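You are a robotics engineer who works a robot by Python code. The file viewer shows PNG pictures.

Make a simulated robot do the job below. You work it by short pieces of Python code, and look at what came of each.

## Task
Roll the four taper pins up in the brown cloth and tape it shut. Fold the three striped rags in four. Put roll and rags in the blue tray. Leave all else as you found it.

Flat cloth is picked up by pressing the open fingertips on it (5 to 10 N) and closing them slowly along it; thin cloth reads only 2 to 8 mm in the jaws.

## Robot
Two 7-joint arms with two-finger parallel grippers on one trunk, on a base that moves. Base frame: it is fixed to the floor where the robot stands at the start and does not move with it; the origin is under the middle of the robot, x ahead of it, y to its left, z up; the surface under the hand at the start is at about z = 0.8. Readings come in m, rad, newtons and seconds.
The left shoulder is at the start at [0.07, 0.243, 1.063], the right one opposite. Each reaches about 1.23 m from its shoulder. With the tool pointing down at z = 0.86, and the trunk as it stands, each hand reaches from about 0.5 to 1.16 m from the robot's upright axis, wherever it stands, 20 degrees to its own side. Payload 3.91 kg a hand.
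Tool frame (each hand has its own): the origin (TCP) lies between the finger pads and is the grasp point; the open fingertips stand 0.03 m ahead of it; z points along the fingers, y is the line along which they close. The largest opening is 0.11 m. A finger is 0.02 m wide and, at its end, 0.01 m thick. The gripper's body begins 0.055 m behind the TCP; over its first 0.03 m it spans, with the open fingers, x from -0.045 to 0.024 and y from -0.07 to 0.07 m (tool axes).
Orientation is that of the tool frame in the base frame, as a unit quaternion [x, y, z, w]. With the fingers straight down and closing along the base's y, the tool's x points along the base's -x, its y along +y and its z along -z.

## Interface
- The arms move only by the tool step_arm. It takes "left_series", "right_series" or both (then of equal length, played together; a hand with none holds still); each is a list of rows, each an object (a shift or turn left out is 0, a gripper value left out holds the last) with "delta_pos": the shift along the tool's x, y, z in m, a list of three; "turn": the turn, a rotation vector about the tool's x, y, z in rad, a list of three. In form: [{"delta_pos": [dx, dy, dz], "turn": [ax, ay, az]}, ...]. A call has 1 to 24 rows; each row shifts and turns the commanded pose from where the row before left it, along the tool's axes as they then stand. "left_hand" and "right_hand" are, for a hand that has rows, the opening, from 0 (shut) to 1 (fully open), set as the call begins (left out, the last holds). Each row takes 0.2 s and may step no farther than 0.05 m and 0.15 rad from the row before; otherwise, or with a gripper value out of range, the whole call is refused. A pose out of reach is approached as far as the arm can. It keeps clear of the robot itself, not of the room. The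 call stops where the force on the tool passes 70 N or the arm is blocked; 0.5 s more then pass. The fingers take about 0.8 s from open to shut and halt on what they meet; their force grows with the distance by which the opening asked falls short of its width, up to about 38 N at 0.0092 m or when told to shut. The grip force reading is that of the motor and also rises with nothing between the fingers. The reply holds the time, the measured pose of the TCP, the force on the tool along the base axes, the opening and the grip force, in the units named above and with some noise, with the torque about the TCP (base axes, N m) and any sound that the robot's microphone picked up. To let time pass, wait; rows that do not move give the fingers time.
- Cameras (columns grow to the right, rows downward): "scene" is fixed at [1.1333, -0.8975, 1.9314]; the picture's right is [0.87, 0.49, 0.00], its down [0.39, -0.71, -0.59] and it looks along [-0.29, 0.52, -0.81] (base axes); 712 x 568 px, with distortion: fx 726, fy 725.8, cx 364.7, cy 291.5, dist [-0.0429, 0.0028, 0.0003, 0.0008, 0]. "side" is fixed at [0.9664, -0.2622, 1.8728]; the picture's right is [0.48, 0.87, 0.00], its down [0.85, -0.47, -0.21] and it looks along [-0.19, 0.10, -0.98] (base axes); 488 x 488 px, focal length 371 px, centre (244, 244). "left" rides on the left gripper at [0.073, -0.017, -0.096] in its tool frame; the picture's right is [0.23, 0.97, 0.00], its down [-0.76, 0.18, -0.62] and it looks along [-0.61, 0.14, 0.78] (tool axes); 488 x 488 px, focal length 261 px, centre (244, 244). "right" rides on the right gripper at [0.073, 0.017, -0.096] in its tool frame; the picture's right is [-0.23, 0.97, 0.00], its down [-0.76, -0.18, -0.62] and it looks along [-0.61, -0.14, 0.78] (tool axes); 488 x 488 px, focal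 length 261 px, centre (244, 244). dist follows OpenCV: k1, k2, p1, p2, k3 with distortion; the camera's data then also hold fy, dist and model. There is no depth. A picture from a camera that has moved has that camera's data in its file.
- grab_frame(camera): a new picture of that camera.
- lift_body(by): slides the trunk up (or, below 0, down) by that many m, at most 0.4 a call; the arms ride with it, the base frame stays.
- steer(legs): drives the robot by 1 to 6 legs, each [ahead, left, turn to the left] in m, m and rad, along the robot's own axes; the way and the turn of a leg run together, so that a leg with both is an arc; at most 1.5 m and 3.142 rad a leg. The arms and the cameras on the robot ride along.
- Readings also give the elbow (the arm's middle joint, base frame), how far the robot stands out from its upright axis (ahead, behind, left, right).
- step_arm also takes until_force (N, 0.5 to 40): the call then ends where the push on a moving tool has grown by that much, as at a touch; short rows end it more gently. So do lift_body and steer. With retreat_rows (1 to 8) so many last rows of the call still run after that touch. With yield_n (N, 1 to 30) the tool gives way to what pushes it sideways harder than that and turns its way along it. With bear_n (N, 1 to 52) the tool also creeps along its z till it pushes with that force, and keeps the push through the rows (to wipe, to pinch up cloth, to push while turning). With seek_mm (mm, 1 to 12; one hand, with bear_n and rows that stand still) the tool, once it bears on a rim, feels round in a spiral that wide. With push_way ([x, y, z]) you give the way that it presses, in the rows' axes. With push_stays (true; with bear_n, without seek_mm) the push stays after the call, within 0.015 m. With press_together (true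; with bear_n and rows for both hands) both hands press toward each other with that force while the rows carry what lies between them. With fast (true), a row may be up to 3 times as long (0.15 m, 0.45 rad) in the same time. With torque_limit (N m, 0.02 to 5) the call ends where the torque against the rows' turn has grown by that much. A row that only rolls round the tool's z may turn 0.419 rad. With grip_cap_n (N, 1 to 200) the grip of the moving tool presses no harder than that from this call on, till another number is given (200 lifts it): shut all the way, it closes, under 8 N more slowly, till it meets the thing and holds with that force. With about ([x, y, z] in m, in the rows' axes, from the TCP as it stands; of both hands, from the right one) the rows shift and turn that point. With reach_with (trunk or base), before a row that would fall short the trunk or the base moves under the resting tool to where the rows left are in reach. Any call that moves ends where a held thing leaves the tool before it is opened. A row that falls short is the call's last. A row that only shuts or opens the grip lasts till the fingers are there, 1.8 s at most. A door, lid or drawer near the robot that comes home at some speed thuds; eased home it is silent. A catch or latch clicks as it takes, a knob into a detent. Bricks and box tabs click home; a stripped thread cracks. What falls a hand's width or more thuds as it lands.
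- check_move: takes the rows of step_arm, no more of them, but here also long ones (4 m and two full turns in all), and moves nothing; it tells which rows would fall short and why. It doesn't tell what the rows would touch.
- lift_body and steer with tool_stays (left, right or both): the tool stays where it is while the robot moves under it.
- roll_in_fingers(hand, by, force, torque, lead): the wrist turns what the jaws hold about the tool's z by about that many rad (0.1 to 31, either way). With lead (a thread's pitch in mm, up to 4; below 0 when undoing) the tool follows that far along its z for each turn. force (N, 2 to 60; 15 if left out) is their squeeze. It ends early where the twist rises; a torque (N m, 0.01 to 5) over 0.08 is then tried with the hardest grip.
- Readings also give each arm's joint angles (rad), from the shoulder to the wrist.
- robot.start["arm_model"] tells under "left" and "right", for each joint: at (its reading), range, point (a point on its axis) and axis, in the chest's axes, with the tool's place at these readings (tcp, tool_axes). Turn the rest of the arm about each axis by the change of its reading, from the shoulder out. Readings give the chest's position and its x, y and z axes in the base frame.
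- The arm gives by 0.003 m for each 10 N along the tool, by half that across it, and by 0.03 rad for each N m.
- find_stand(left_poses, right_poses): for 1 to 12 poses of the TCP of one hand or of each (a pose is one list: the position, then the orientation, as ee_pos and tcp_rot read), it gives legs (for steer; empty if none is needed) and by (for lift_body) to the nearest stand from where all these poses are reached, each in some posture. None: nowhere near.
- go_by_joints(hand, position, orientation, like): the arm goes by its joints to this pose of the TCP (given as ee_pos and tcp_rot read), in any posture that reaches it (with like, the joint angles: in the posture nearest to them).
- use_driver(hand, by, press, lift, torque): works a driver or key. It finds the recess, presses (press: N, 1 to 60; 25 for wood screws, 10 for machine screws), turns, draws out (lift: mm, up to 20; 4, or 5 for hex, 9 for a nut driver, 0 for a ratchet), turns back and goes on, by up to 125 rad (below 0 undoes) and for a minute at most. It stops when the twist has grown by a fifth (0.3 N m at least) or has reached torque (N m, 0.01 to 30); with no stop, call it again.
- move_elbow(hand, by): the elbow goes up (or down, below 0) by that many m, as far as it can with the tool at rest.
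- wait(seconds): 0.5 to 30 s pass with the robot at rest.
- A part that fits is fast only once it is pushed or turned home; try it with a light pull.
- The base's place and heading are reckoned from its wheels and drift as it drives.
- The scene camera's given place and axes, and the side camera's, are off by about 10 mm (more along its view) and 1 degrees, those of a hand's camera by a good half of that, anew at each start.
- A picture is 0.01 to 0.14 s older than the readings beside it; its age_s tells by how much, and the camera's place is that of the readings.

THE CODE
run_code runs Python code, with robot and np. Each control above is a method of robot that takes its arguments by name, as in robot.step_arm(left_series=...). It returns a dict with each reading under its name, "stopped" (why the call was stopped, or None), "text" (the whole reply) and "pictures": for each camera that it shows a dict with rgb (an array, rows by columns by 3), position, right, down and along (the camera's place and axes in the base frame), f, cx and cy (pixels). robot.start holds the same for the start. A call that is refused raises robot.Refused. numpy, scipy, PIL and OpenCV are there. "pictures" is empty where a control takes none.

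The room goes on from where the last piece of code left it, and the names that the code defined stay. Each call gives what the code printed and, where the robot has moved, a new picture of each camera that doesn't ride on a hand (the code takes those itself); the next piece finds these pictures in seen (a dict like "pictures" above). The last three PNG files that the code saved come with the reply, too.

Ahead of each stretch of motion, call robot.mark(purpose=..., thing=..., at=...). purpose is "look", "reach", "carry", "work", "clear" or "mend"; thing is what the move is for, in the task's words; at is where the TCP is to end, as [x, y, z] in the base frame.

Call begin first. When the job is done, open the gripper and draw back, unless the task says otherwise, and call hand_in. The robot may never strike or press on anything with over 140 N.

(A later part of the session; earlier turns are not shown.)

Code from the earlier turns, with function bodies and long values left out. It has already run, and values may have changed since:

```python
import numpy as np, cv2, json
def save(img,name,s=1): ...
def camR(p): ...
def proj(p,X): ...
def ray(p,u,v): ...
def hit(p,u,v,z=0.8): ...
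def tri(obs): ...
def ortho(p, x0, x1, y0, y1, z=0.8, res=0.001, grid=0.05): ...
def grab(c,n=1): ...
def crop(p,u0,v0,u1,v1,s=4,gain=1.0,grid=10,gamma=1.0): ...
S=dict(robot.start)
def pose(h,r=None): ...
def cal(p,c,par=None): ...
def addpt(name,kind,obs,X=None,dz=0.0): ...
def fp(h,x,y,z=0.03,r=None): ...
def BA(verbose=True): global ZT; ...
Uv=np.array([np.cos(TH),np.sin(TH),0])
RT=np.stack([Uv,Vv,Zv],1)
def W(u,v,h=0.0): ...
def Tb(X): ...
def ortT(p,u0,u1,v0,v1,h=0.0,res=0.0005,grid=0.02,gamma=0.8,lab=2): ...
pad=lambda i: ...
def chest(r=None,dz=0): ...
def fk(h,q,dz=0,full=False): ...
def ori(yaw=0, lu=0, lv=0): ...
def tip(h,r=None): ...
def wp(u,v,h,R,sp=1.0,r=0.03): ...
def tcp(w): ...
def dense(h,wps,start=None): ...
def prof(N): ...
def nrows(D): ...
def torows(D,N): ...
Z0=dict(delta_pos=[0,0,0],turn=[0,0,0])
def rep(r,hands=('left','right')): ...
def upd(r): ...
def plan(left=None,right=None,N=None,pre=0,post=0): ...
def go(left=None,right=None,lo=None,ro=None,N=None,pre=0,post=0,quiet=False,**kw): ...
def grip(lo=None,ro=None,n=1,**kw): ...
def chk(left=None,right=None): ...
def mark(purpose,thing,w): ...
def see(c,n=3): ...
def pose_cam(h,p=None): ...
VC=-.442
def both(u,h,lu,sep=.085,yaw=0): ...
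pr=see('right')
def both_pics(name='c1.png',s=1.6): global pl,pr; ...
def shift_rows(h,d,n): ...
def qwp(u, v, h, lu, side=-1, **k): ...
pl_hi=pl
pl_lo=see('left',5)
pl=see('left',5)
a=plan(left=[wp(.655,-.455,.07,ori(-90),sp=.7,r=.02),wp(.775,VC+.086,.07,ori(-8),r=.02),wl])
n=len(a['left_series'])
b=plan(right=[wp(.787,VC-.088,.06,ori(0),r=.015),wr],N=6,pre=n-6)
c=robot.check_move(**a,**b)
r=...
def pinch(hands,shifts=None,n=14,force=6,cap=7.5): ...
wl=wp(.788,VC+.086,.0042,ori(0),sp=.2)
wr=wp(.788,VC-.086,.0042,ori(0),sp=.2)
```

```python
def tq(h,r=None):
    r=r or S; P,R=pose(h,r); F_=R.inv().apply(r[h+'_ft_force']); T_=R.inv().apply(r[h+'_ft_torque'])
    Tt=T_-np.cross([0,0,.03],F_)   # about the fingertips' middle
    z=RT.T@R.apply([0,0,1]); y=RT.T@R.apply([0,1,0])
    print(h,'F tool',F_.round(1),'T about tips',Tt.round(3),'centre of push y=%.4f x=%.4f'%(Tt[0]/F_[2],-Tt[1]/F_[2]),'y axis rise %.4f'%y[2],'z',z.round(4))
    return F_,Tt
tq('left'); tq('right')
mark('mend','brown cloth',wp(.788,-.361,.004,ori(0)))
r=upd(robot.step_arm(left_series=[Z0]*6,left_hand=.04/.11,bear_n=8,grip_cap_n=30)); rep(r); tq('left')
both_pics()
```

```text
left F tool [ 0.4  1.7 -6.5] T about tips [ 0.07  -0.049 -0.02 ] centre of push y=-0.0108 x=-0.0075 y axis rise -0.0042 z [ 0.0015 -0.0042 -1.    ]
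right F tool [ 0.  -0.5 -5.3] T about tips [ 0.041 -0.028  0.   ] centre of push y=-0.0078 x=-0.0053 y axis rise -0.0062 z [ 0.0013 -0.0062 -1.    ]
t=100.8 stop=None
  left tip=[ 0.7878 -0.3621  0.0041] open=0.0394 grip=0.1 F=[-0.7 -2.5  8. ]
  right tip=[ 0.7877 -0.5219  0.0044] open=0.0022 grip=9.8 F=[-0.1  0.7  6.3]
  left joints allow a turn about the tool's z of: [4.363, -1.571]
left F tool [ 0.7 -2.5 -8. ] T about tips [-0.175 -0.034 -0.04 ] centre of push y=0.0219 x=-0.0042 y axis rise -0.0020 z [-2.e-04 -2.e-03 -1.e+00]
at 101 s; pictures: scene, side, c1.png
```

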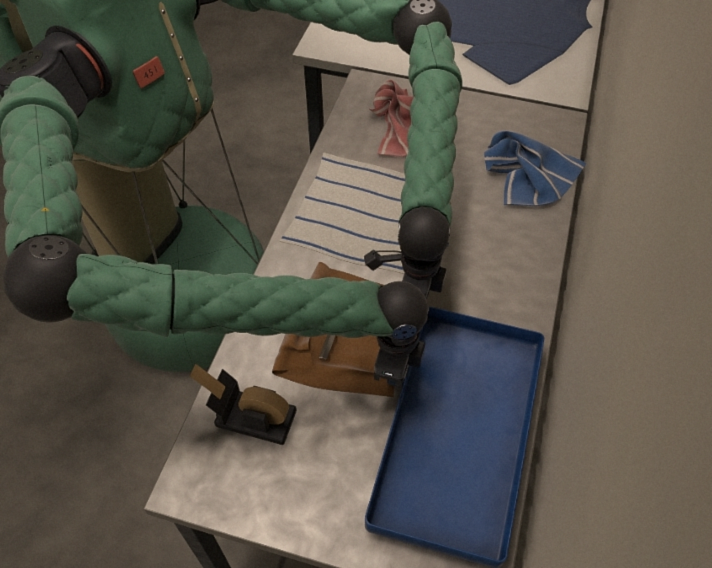

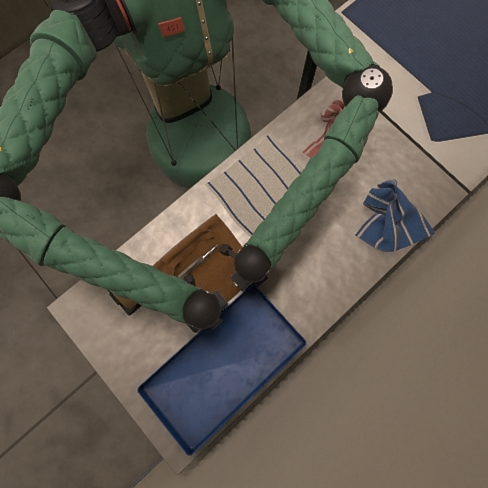

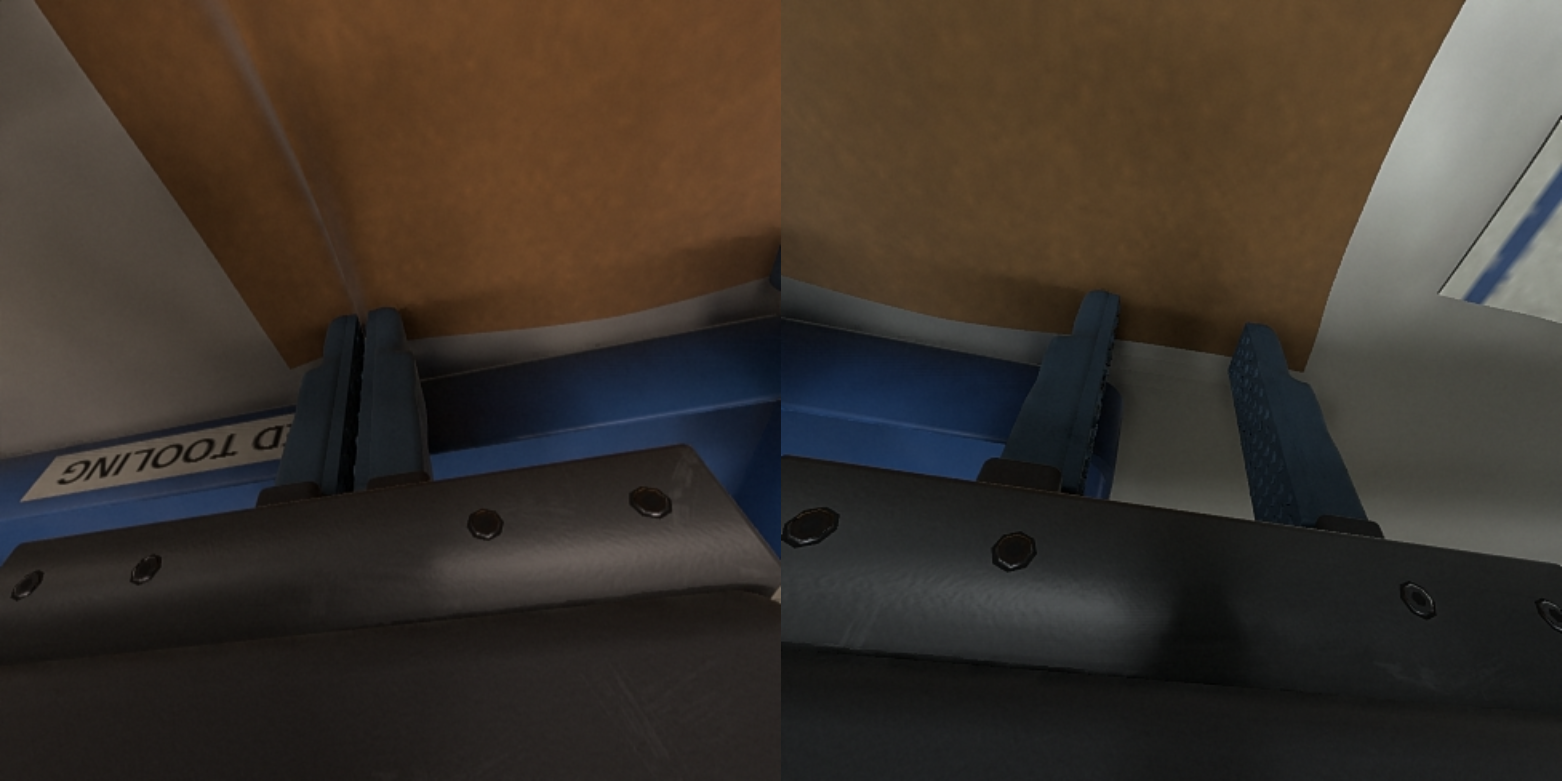

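```python
def level(h,a,force=8):
    r=upd(robot.step_arm(**{h+'_series':[dict(delta_pos=[0,0,0],turn=[a,0,0])]+[Z0]*2},bear_n=force)); return tq(h)
F_,T_=level('left',-.008)
if T_[0]/F_[2]>.012: F_,T_=level('left',-.005)
print(S['text'])
```

```text
left F tool [ 0.7 -1.7 -8.1] T about tips [-0.051 -0.021 -0.04 ] centre of push y=0.0063 x=-0.0026 y axis rise -0.0020 z [-2.e-04 -2.e-03 -1.e+00]
time: 101.6
left_ee_pos: [0.8487, -0.177, 0.831]
left_tcp_rot: [-0.114, 0.993, -0.001, 0.0]
left_ft_force: [-0.3, -1.8, 8.1]
left_mean force: [-0.18, -2.11, 8.01]
left_ft_torque: [0.0, 0.0, 0.04]
left_opening: 0.0394
left_finger_force: 0.0
left_joint angles: [1.606, 0.119, -1.689, 1.297, 1.628, -1.463, 1.401]
left_elbow: [0.611, 0.27, 1.078]
right_ee_pos: [0.8843, -0.3328, 0.8313]
right_tcp_rot: [-0.111, 0.994, -0.002, 0.001]
right_ft_force: [-0.3, 0.6, 6.5]
right_mean force: [-0.21, 0.54, 6.59]
right_ft_torque: [-0.01, -0.04, 0.0]
right_opening: 0.0022
right_finger_force: 9.2
right_joint angles: [1.845, 0.773, -2.054, 1.51, -1.363, 1.293, -2.7]
right_elbow: [0.469, -0.597, 1.158]
left joints allow a turn about the tool's z of: [4.363, -1.571]
trunk travel left (down, up): [-0.508, 0.432]
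robot x, y, heading: [-0.0007, 0.0014, -0.003]
stands out: [0.95, 0.27, 0.35, 0.7]
chest position: [0.0108, -0.0033, 1.0624]
chest axes: [[0.9999, 0.0001, -0.0102], [-0.0001, 1.0, 0.0031], [0.0102, -0.0031, 0.9999]]
at 102 s; pictures: scene, side
```

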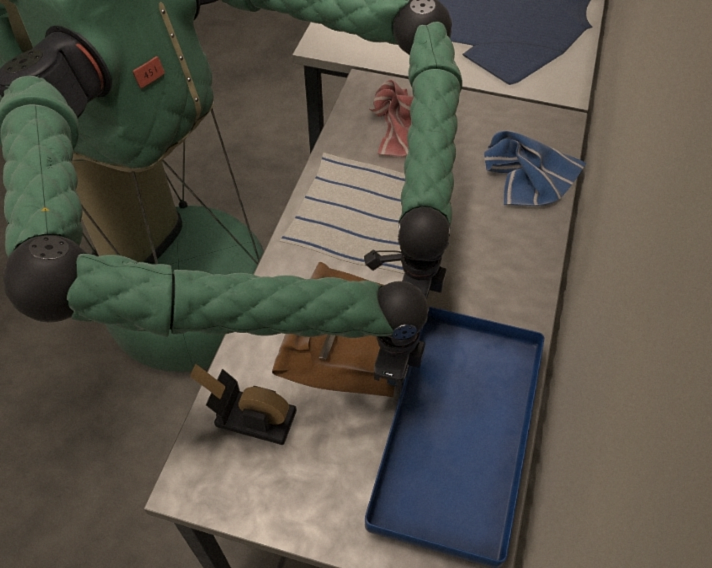

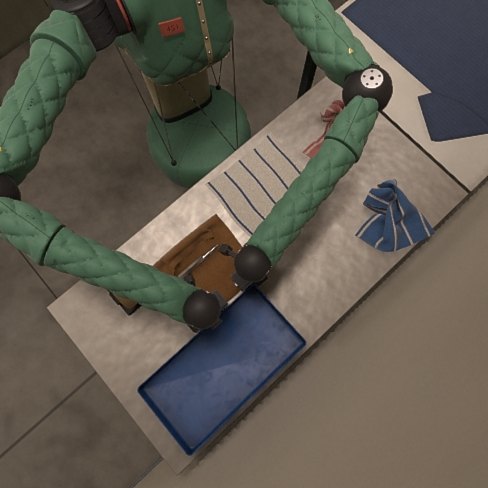

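```python
r=upd(robot.step_arm(left_series=shift_rows('left',[0,-.008,0],22),left_hand=0,bear_n=9,grip_cap_n=7.9)); rep(r); tq('left')
both_pics()
```

```text
t=111.1 stop=None
  left tip=[ 0.7879 -0.37    0.004 ] open=0.0022 grip=6.9 F=[0.1 2.3 8.8]
  right tip=[ 0.7877 -0.5216  0.0044] open=0.0022 grip=9.2 F=[-0.4  1.2  6.4]
  left joints allow a turn about the tool's z of: [4.363, -1.571]
left F tool [-0.1  2.4 -8.8] T about tips [ 0.127  0.027 -0.02 ] centre of push y=-0.0144 x=0.0031 y axis rise 0.0022 z [-0.0018  0.0022 -1.    ]
at 111 s; pictures: scene, side, c1.png
```

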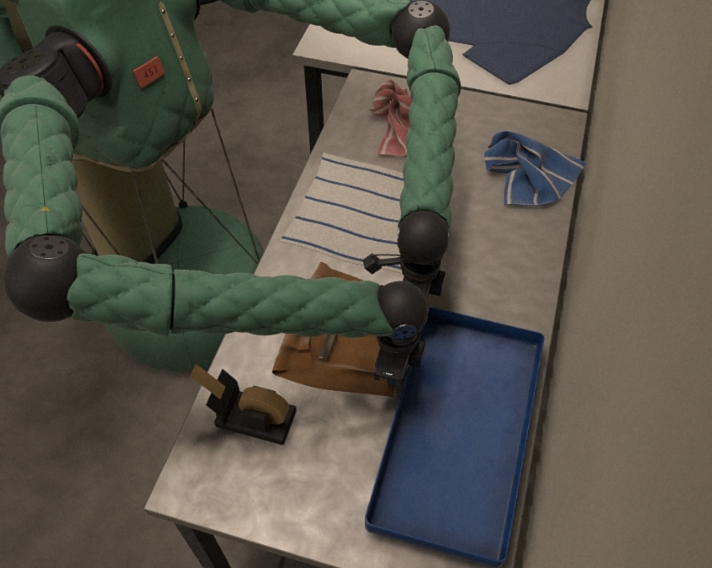

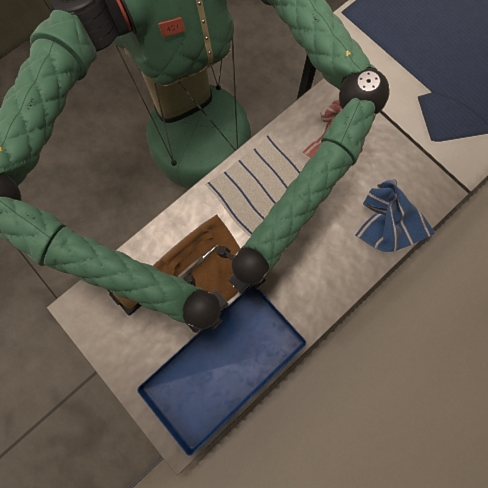

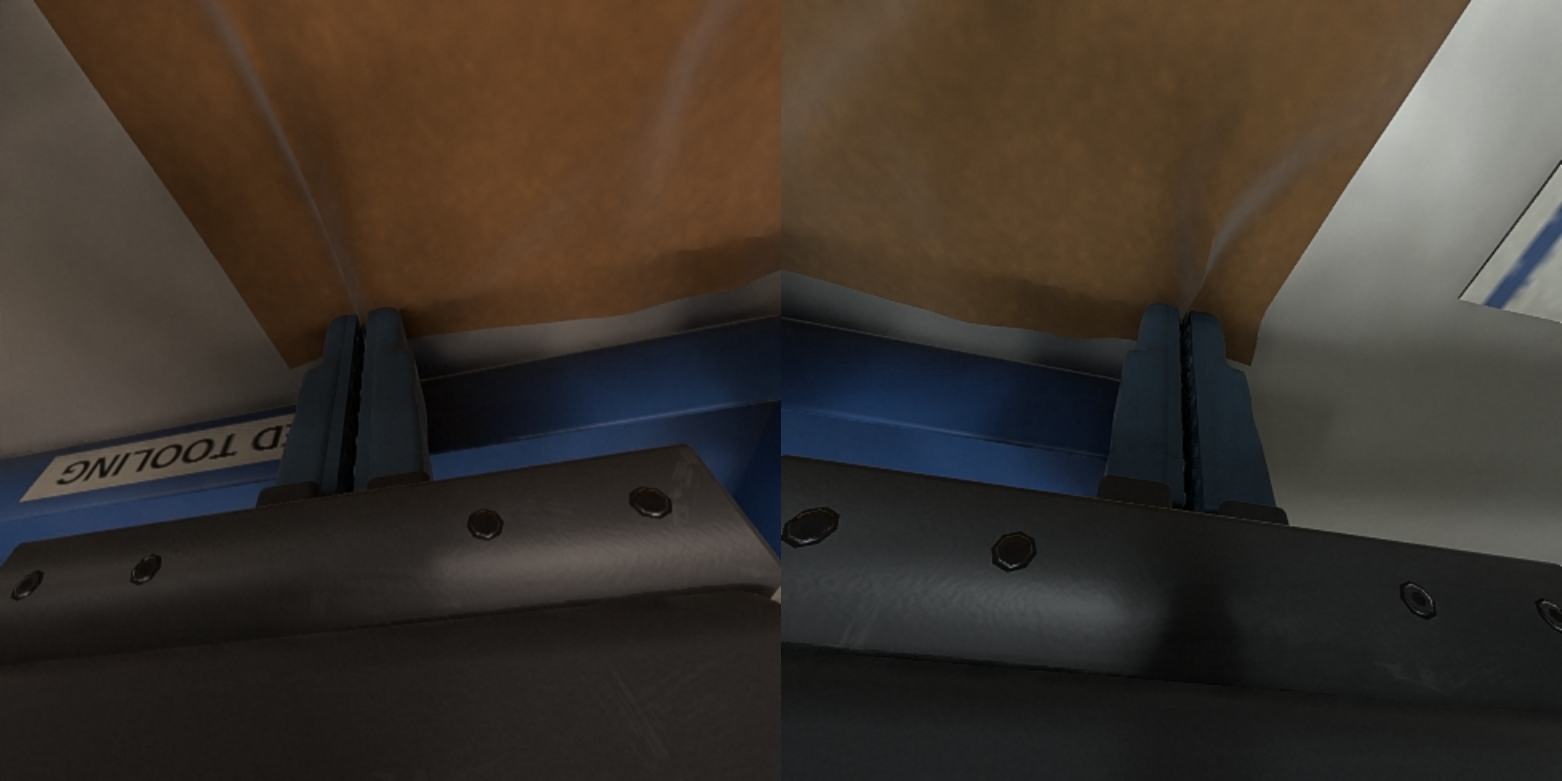

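```python
VM=-.446; SEP=.077
def pair(seq,sp=.5,r=.02,vm=None,sep=None):
    vm=VM if vm is None else vm; sep=SEP if sep is None else sep
    return [wp(u,vm+sep,h,ori(0,t),sp=sp,r=r) for u,h,t in seq],[wp(u,vm-sep,h,ori(0,t),sp=sp,r=r) for u,h,t in seq]
Lw,Rw=pair([(.778,.045,0),(.735,.095,-3),(.685,.123,-6),(.652,.138,-8),(.628,.160,-8)])
for w in Lw[-2:]+Rw[-2:]: w['sp']=.2
mark('work','brown cloth',Rw[-1])
r=go(left=Lw,right=Rw,lo=0,ro=0,pre=2,grip_cap_n=25)
both_pics()
ps=see('scene'); pd=see('side')
save(np.hstack([crop(ps,200,230,440,420,s=4,gamma=.6),crop(pd,100,160,290,350,s=4,gamma=.6)]),'c2.png')
```

```text
t=115.3 stop=None
  left tip=[ 0.6283 -0.369   0.1555] open=0.0019 grip=21.1 F=[ 0.2  0.3 -0.6]
  right tip=[ 0.6283 -0.5238  0.1571] open=0.0019 grip=21.4 F=[-0.9  0.  -0.7]
  left joints allow a turn about the tool's z of: [4.712, -1.222] | right joints allow a turn about the tool's z of: [5.585, -0.349]
at 116 s; pictures: scene, side, c1.png, c2.png
```

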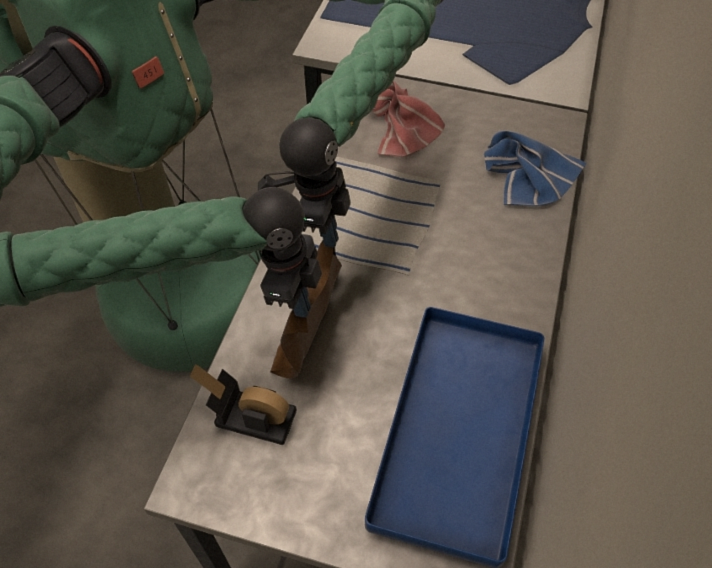

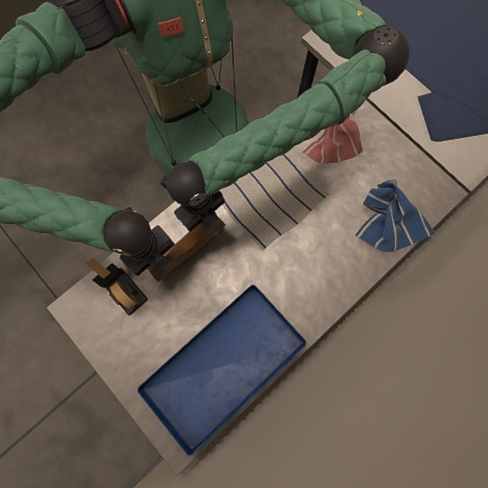

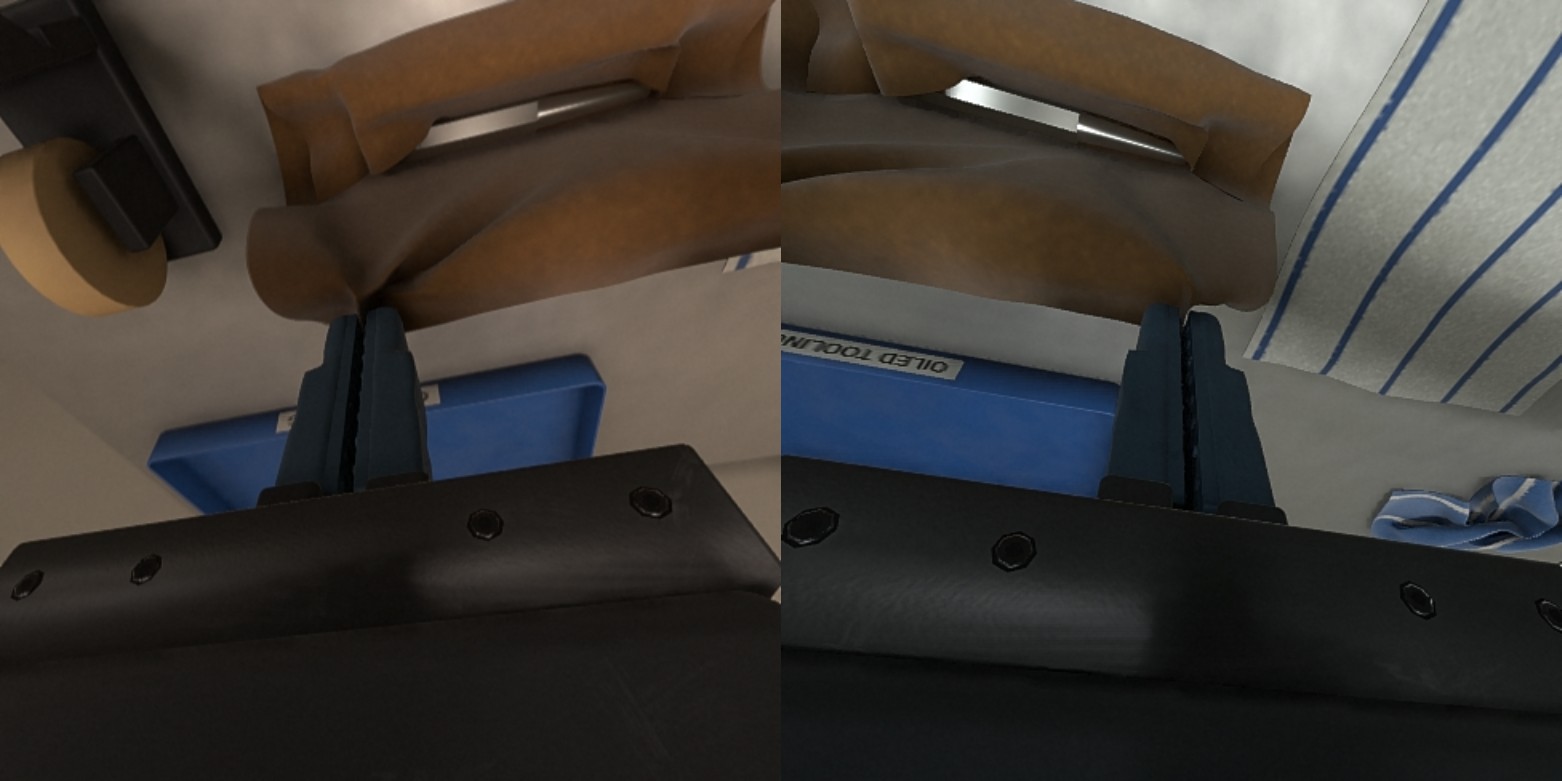

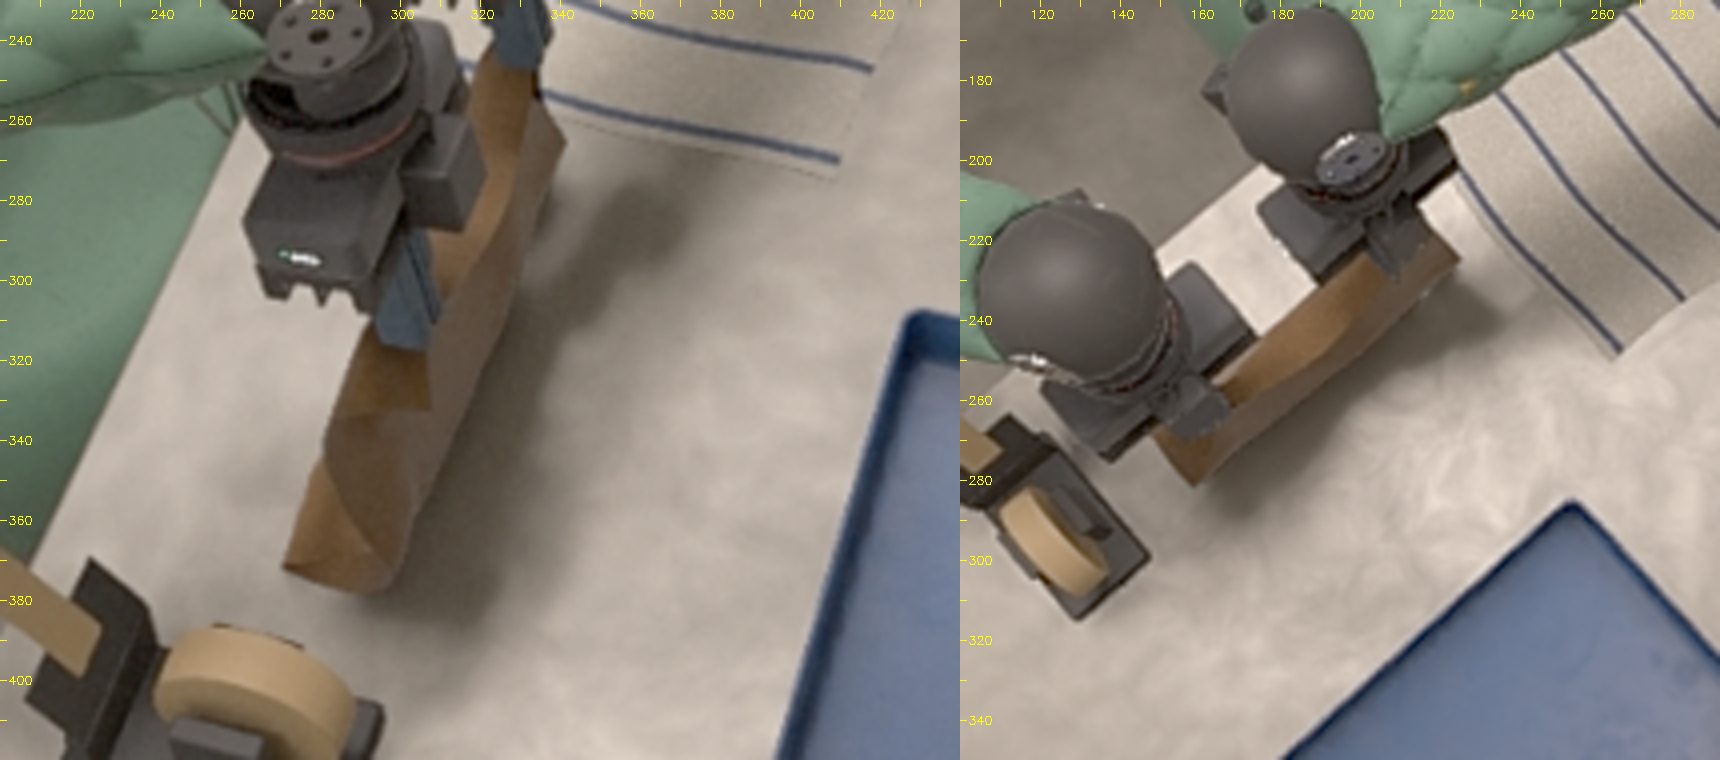

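```python
pr=see('right',5); pl=see('left',5)
save(np.vstack([ortT(p,.55,.67,-.60,-.29,h=.014,res=.00022,grid=.01,gamma=.6) for p in (pl,pr)]),'c1.png')
```

```text
at 116 s; pictures: c1.png
```

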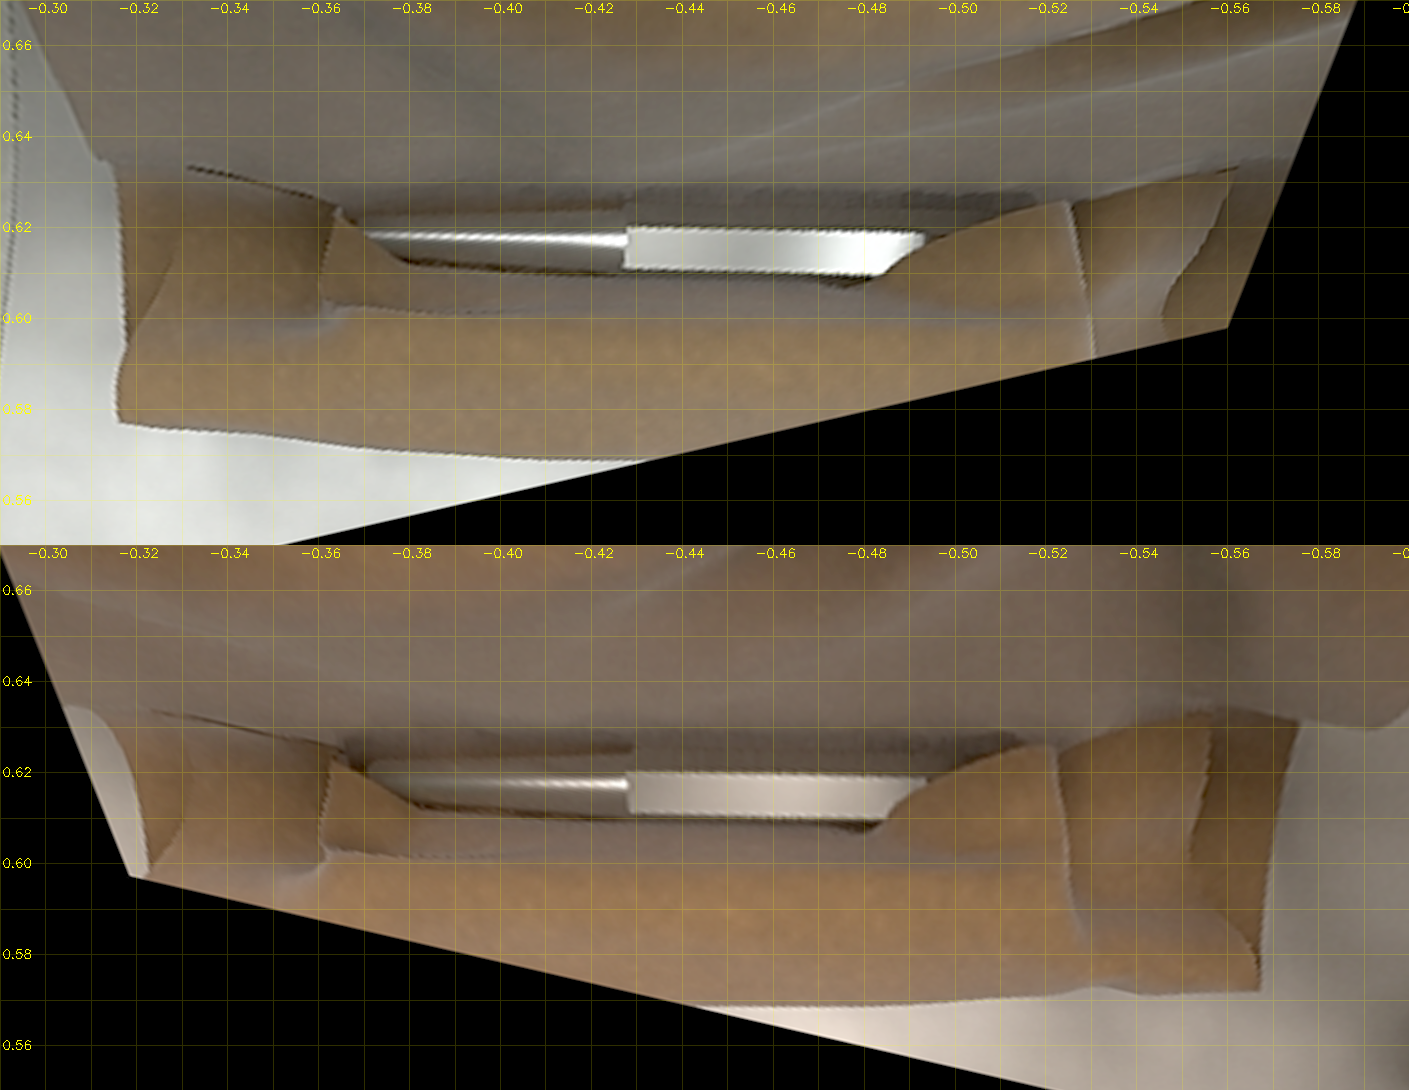

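```python
Lw,Rw=pair([(.612,.173,-8),(.590,.186,-8)],sp=.1,r=.008)
mark('work','brown cloth',Rw[-1])
r=go(left=Lw,right=Rw)
both_pics()
pr=see('right',5); pl=see('left',5)
save(np.vstack([ortT(p,.52,.64,-.60,-.29,h=.02,res=.00022,grid=.01,gamma=.6) for p in (pl,pr)]),'c2.png')
ps=see('scene'); pd=see('side')
save(np.hstack([crop(ps,200,230,440,420,s=4,gamma=.6),crop(pd,100,160,290,350,s=4,gamma=.6)]),'c3.png')
```

```text
t=119.4 stop=None
  left tip=[ 0.5896 -0.3686  0.1861] open=0.0019 grip=21.5 F=[-0.1  0.2 -0.7]
  right tip=[ 0.5892 -0.5233  0.1867] open=0.0019 grip=21.9 F=[-0.4  0.4 -0.7]
  left joints allow a turn about the tool's z of: [4.712, -1.222] | right joints allow a turn about the tool's z of: [5.585, -0.349]
at 120 s; pictures: scene, side, c1.png, c2.png, c3.png
```

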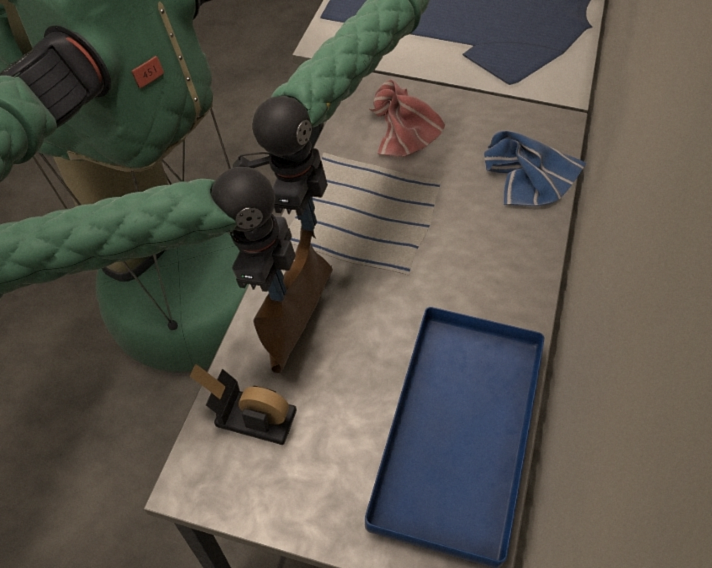

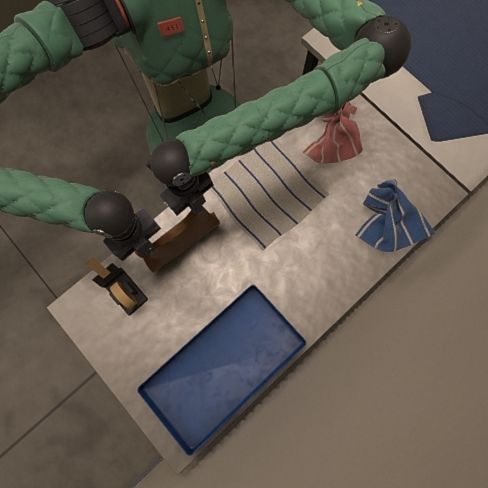

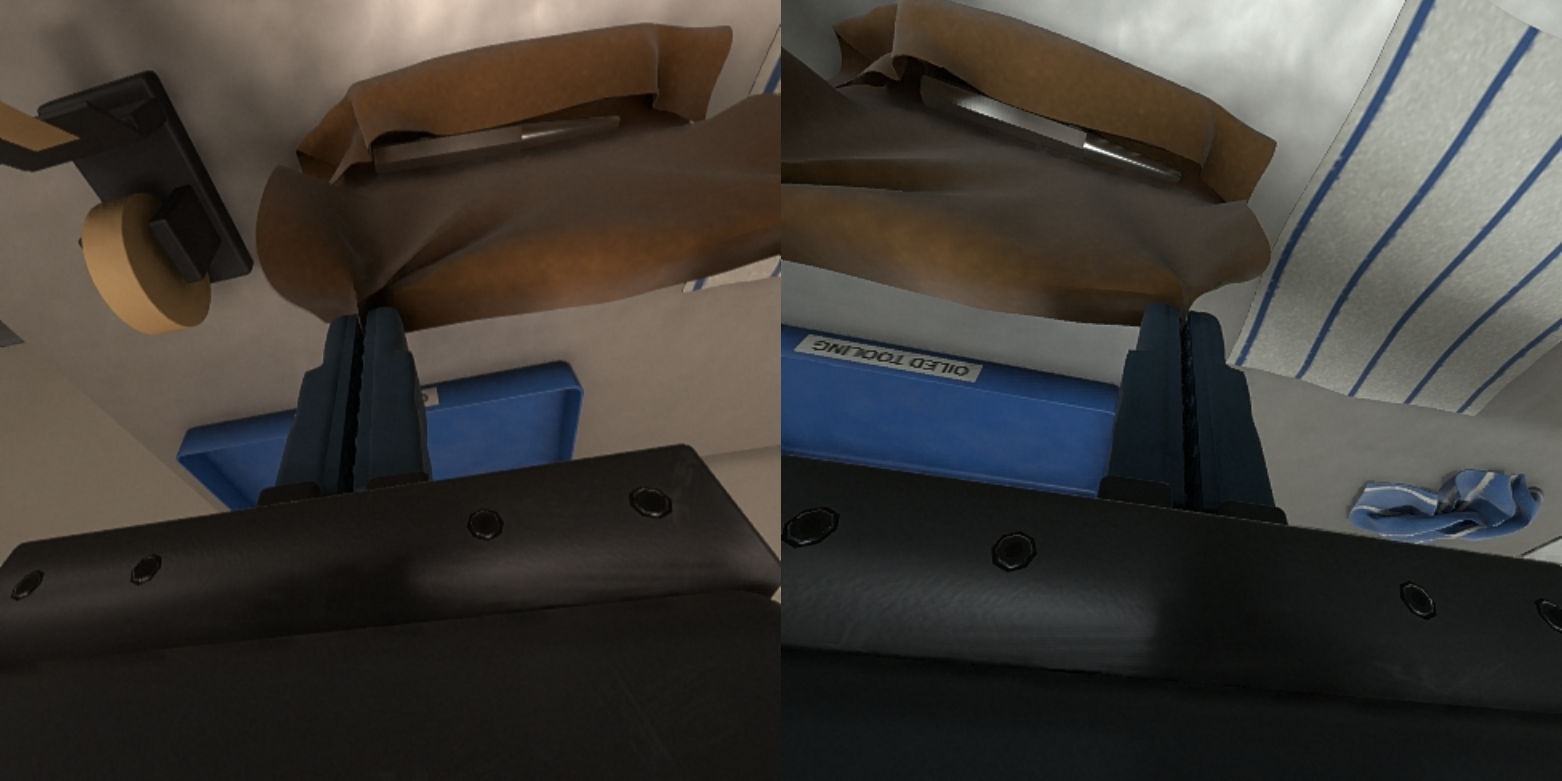

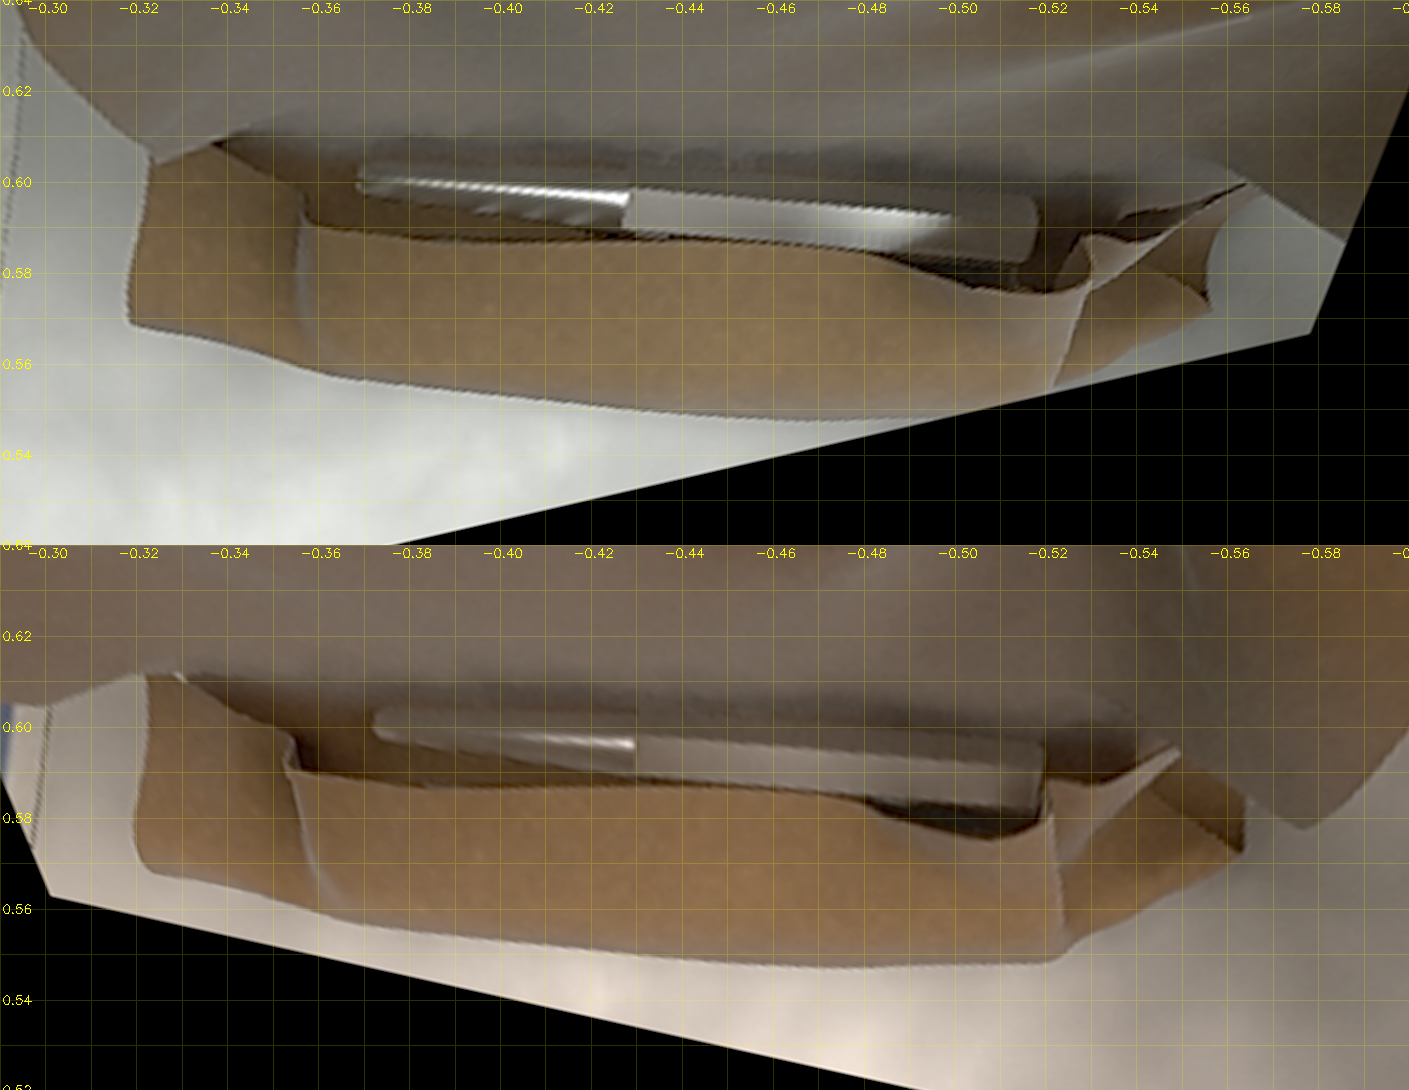

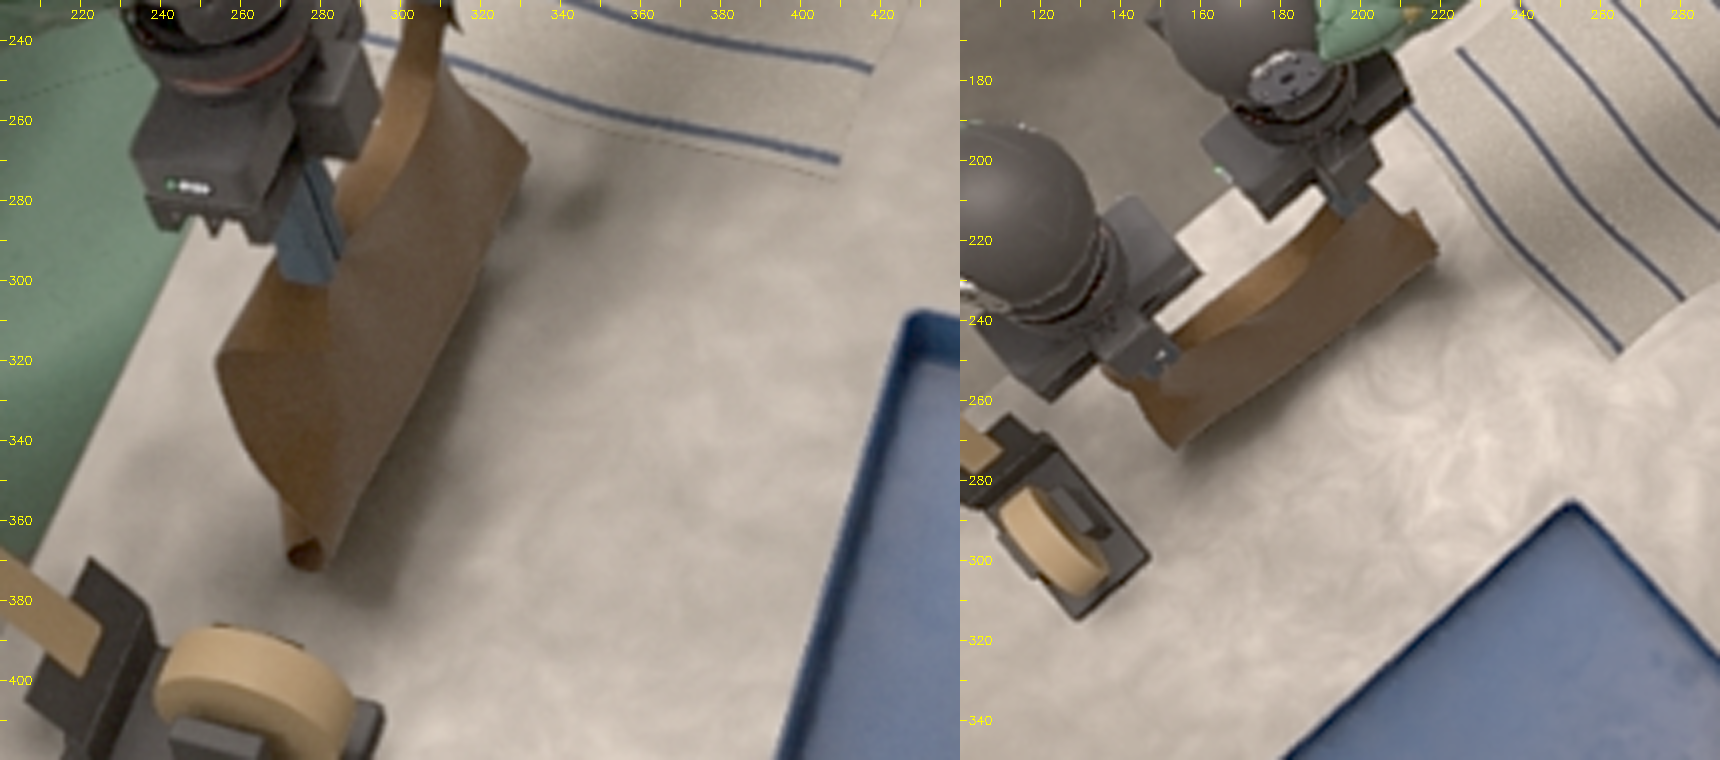

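```python
seq=[(.553,.176,-12),(.510,.155,-18),(.474,.121,-24),(.452,.083,-30),(.443,.045,-34),(.445,.018,-35)]
Lw,Rw=pair(seq,sp=.5)
for w in Rw: w['p']=w['p']-.003*Uv
c=chk(left=Lw,right=Rw)
if 'every row' in c['text']:
    mark('work','brown cloth',Rw[-1])
    r=go(left=Lw,right=Rw)
both_pics()
ps=see('scene'); pd=see('side')
save(np.hstack([crop(ps,180,220,420,410,s=4,gamma=.6),crop(pd,80,130,270,320,s=4,gamma=.6)]),'c3.png')
```

```text
every row is in reach
t=122.9 stop=None
  left tip=[ 0.4447 -0.3693  0.0182] open=0.0019 grip=21.2 F=[ 0.6  0.5 -0.2]
  right tip=[ 0.4415 -0.5225  0.0183] open=0.0019 grip=21.9 F=[-0.   0.4  0.7]
  left joints allow a turn about the tool's z of: [5.411, -0.698] | right joints allow a turn about the tool's z of: [5.411, -0.524]
at 123 s; pictures: scene, side, c1.png, c3.png
```

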